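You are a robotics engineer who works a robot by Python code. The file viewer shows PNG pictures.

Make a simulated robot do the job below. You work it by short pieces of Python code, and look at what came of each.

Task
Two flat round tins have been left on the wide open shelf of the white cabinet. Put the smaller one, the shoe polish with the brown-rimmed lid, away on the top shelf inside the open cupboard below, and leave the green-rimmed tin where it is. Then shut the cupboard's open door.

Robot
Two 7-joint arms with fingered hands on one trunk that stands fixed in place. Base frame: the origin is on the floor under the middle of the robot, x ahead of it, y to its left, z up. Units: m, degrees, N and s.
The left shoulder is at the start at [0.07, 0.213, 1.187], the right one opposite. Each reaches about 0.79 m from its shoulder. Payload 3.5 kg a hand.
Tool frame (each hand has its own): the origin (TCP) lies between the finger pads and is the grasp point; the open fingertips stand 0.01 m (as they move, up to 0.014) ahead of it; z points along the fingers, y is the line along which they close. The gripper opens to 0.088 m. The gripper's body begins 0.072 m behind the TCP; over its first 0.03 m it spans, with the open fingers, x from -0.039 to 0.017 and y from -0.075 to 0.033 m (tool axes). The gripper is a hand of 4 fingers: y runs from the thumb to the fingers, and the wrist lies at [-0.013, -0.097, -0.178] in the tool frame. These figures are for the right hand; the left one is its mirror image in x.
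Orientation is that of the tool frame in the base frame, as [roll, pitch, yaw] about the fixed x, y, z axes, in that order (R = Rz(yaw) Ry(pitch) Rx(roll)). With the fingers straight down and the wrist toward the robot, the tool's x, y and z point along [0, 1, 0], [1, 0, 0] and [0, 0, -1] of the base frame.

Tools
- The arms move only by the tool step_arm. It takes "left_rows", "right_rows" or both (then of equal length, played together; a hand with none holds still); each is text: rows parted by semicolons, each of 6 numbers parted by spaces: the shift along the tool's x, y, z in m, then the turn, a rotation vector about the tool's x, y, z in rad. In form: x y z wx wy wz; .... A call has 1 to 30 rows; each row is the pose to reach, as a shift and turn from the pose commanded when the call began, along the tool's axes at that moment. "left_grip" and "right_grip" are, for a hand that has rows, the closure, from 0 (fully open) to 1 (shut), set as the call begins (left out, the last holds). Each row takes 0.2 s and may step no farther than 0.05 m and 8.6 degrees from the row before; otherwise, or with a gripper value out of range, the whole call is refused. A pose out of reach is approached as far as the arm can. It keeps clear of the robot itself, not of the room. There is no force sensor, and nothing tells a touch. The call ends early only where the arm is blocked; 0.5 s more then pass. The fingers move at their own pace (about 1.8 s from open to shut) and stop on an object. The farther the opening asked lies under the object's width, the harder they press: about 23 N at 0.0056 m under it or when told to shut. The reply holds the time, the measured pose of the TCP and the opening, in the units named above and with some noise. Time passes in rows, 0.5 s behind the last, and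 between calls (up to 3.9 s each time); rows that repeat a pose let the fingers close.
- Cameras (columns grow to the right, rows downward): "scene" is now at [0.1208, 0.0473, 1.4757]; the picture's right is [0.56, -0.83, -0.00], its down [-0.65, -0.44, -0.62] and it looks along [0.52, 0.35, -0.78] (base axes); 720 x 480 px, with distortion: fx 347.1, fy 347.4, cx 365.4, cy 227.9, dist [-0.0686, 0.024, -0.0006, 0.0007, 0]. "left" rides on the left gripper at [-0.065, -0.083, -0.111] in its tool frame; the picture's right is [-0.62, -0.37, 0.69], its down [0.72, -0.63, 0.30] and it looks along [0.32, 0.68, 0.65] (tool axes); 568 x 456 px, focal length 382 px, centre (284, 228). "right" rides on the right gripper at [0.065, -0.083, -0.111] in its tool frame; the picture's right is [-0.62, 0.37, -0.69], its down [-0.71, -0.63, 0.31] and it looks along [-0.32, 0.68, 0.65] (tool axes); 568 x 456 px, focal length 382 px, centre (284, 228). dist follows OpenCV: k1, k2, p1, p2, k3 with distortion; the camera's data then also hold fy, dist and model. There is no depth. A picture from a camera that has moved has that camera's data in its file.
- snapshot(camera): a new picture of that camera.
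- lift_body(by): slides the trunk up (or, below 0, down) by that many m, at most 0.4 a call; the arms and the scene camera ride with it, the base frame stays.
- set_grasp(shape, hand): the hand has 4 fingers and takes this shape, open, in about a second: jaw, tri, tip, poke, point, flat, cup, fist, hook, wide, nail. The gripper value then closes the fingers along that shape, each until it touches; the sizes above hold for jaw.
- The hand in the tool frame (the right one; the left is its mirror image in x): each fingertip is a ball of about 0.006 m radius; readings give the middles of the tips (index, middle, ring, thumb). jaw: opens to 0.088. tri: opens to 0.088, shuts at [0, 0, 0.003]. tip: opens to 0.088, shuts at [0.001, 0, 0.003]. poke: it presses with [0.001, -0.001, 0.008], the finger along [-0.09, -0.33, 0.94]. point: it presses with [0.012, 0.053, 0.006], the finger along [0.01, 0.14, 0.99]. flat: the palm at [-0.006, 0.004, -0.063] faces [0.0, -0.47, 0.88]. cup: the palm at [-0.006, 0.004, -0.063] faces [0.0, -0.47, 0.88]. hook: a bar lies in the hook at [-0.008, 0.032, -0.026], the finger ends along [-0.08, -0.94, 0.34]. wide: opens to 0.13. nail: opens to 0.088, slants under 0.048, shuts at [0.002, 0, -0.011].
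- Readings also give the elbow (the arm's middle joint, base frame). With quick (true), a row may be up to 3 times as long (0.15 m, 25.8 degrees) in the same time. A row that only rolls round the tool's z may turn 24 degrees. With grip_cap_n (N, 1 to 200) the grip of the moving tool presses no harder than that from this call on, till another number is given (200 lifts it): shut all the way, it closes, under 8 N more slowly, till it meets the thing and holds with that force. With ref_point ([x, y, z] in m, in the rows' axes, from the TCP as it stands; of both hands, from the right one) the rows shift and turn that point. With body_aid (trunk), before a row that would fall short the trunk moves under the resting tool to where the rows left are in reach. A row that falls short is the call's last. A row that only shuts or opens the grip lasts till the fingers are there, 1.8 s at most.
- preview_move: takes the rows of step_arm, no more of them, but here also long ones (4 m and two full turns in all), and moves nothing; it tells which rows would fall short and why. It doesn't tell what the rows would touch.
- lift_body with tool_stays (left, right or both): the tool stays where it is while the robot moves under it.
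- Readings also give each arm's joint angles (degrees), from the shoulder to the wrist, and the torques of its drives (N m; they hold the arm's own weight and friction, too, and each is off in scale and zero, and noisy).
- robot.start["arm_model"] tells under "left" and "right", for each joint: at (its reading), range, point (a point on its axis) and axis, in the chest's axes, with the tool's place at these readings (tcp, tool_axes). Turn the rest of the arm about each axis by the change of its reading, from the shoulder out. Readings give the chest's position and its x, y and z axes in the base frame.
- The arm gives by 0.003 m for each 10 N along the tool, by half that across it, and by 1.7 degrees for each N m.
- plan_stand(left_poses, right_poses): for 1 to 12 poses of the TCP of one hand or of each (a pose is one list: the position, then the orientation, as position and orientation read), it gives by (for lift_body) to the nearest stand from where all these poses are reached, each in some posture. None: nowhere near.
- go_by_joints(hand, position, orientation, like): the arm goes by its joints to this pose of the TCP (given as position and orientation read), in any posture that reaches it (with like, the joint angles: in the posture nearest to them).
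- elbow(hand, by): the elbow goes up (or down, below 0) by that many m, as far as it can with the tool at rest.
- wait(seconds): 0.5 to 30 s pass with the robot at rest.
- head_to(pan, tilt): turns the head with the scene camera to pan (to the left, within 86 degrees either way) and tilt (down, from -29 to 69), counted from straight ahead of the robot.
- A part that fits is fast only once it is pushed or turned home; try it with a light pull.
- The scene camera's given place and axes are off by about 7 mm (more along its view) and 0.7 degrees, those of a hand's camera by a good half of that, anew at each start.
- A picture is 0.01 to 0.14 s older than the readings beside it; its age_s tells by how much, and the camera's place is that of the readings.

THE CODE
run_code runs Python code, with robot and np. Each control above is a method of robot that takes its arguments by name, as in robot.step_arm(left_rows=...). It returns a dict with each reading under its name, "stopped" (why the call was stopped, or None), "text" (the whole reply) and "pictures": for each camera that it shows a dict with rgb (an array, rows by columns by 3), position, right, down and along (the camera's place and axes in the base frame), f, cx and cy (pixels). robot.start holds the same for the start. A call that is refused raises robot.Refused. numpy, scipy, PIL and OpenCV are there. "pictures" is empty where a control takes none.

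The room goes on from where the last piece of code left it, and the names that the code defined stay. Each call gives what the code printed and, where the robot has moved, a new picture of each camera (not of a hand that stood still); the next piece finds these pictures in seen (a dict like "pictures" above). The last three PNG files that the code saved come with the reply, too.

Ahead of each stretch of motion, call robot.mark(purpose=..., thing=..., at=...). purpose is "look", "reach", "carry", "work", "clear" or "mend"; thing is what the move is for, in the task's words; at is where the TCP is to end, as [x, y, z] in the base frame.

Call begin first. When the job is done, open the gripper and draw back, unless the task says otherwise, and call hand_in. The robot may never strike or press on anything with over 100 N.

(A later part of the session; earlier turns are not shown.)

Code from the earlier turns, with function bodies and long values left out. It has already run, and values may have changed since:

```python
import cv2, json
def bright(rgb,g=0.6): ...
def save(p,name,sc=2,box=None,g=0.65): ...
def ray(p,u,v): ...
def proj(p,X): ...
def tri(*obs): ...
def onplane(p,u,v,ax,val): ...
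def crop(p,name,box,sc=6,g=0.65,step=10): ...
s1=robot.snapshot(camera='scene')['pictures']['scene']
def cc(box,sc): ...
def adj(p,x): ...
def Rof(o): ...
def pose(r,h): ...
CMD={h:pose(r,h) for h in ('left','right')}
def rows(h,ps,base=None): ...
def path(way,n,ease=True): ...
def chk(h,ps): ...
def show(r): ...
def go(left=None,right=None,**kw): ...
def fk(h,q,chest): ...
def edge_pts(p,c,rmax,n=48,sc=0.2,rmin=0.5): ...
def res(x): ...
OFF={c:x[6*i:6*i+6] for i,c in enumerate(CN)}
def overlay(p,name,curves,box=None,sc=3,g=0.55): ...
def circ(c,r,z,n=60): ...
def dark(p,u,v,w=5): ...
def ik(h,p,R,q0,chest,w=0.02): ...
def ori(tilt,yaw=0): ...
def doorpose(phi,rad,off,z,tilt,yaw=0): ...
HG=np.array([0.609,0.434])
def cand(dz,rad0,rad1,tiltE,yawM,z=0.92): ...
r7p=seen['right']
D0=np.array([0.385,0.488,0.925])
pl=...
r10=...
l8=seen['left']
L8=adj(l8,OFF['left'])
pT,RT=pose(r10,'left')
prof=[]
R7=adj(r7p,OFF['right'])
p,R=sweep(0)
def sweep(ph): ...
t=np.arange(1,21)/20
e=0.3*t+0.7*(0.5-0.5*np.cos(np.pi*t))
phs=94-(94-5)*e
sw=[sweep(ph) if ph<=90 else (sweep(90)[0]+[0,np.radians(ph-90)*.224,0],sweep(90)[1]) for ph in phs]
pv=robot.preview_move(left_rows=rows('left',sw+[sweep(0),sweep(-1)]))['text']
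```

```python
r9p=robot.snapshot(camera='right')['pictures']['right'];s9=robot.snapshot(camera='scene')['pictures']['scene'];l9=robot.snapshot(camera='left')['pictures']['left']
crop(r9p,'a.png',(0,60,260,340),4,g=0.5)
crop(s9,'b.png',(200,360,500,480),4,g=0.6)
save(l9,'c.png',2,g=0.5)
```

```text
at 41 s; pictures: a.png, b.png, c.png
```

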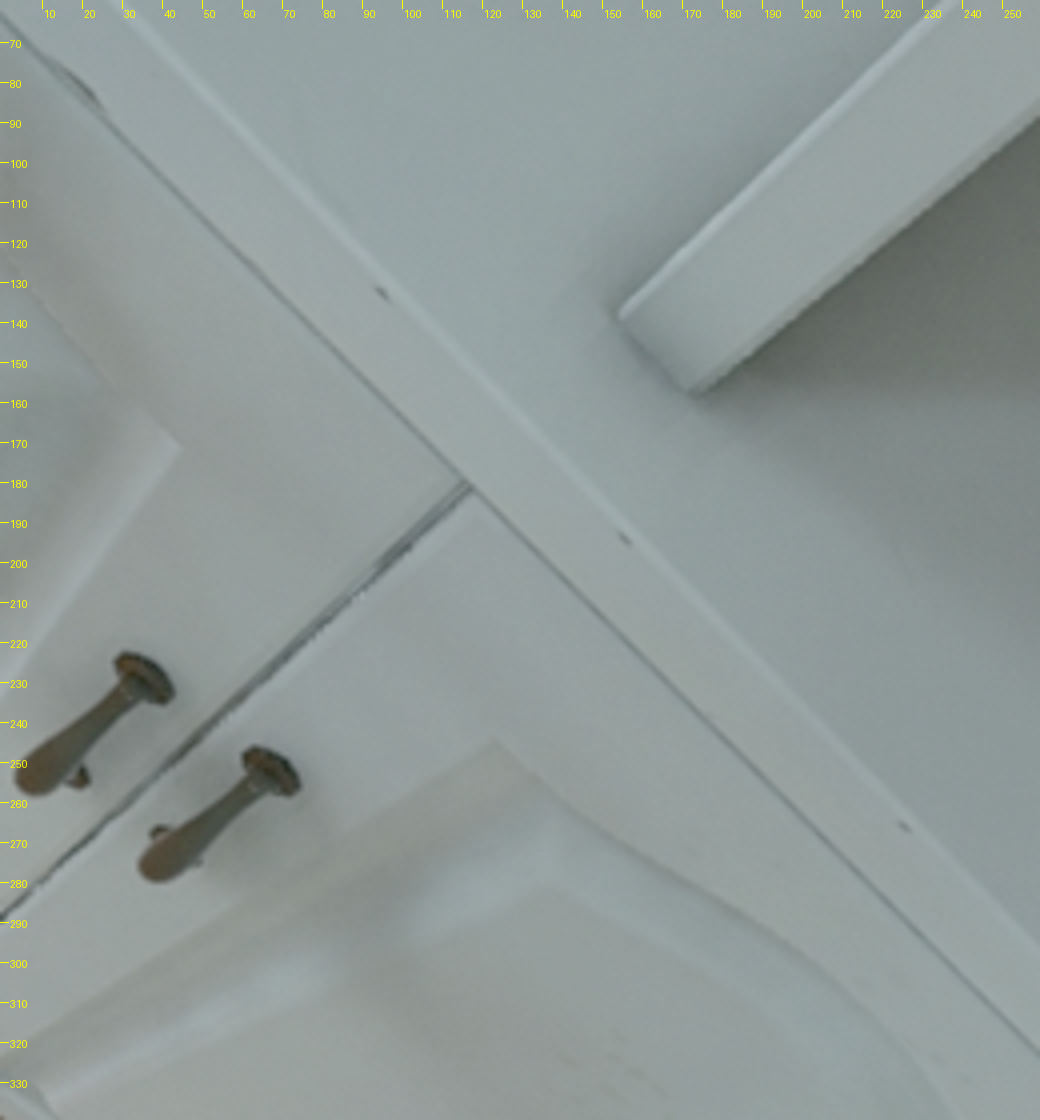

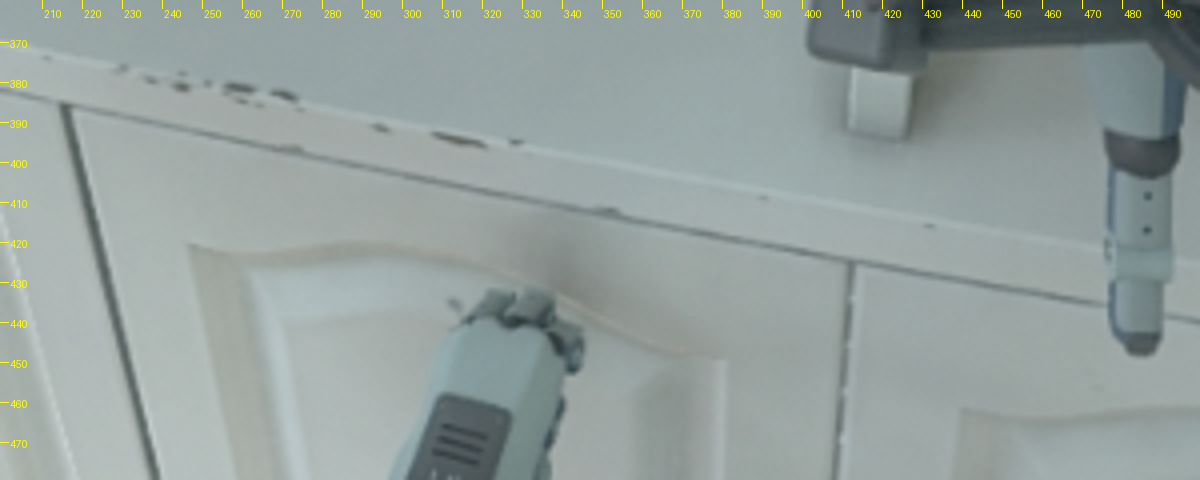

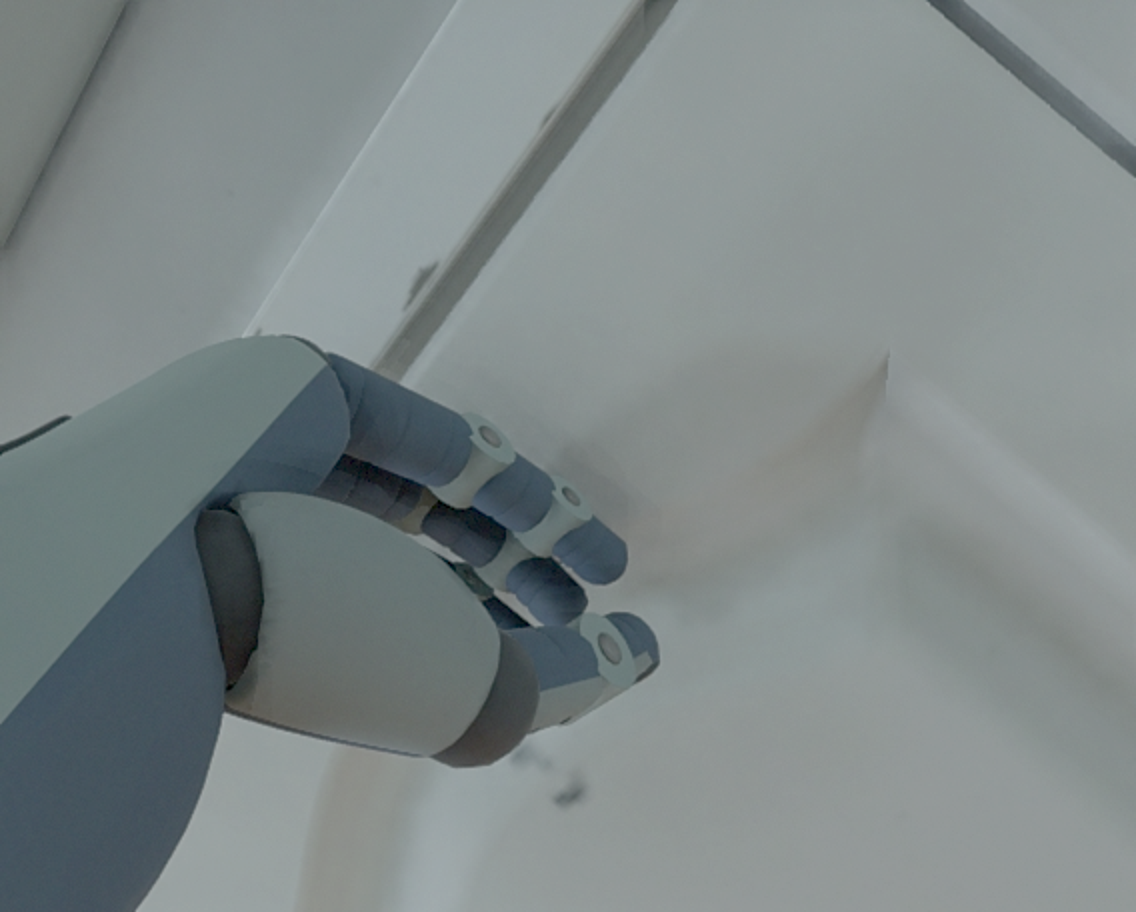

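```python
Z=np.array([0.465,0.21,0.915])
pl=path([CMD['left'],(Z,ori(18,0))],8)
pv=robot.preview_move(left_rows=rows('left',pl))['text'];print(chk('left',pl),pv)
if 'every row is in reach' in pv:
    robot.mark(purpose="clear",thing="the cupboard's door",at=Z.tolist())
    r12=go(left=pl,left_grip=0.0)
    r10p=robot.snapshot(camera='right')['pictures']['right'];crop(r10p,'a.png',(0,60,260,340),4,g=0.5)
    s10=robot.snapshot(camera='scene')['pictures']['scene']
    for p in (s1,s10): print(cv2.fitEllipse(edge_pts(p,(236,295.5),22).astype(np.float32))[0])
```

```text
(np.float64(0.01736886169572905), np.float64(4.181526433971905)) every row is in reach
left fingertips at the last pose, as now bent (base frame): [[0.475, 0.206, 0.913], [0.476, 0.22, 0.914], [0.475, 0.234, 0.917], [0.457, 0.211, 0.909]]
stopped None
clock 43.5
left_position [0.4663, 0.2096, 0.9152]
left_orientation [161.8, 0.2, 89.8]
left_opening 0.0821
left_fingertips [[-0.0048, 0.0489, 0.0021], [0.0093, 0.0495, 0.0043], [0.0229, 0.05, -0.0002], [-0.0005, -0.0499, 0.0006]]
left_joint angles [80.0, 65.7, 78.7, 134.5, 33.2, 63.2, -54.9]
left_joint torques [9.13, 1.16, 4.67, 1.25, -0.75, 0.3, 0.03]
left_elbow [0.2129, 0.47, 1.1543]
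right_position [0.4601, -0.0404, 1.1982]
right_elbow [0.1858, -0.2422, 1.4582]
chest position [0.002, 0.0002, 1.1876]
(235.63758850097656, 296.3771057128906)
(235.41746520996094, 296.7541809082031)
at 45 s; pictures: scene, left, a.png
```

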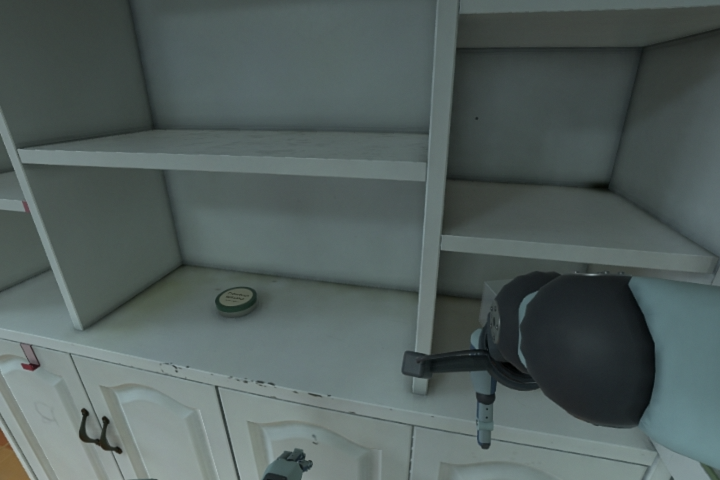

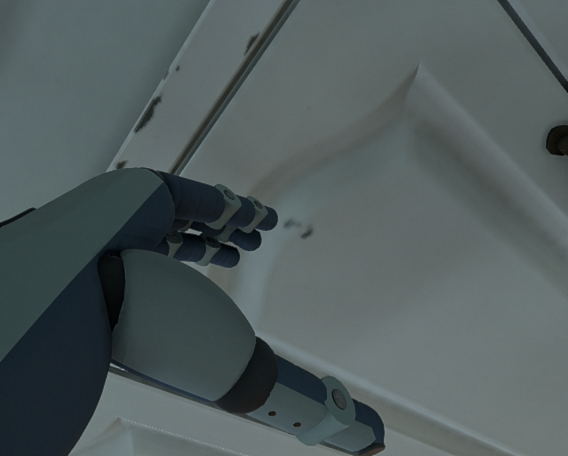

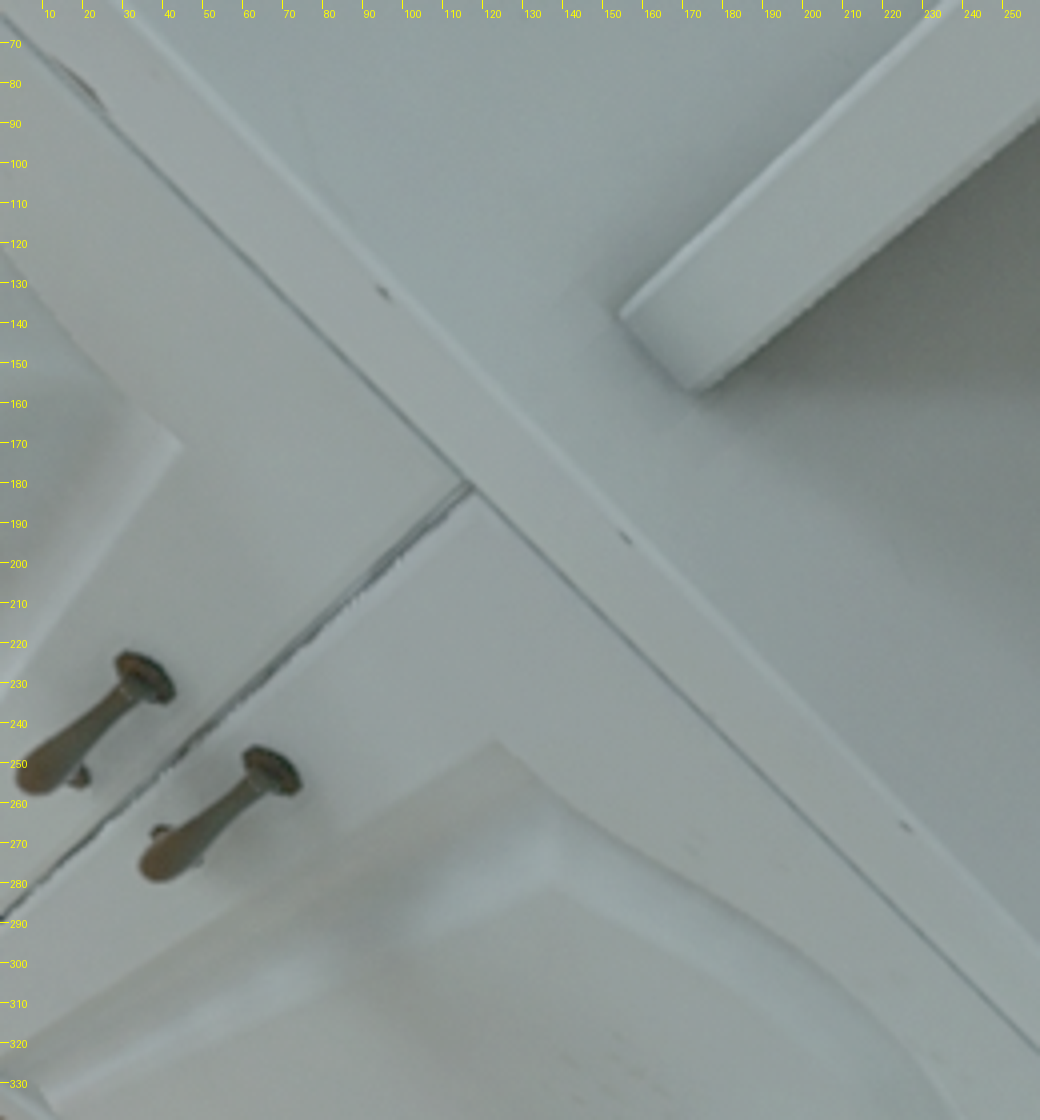

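Request:
hand_in()

```text
Handed in.
```

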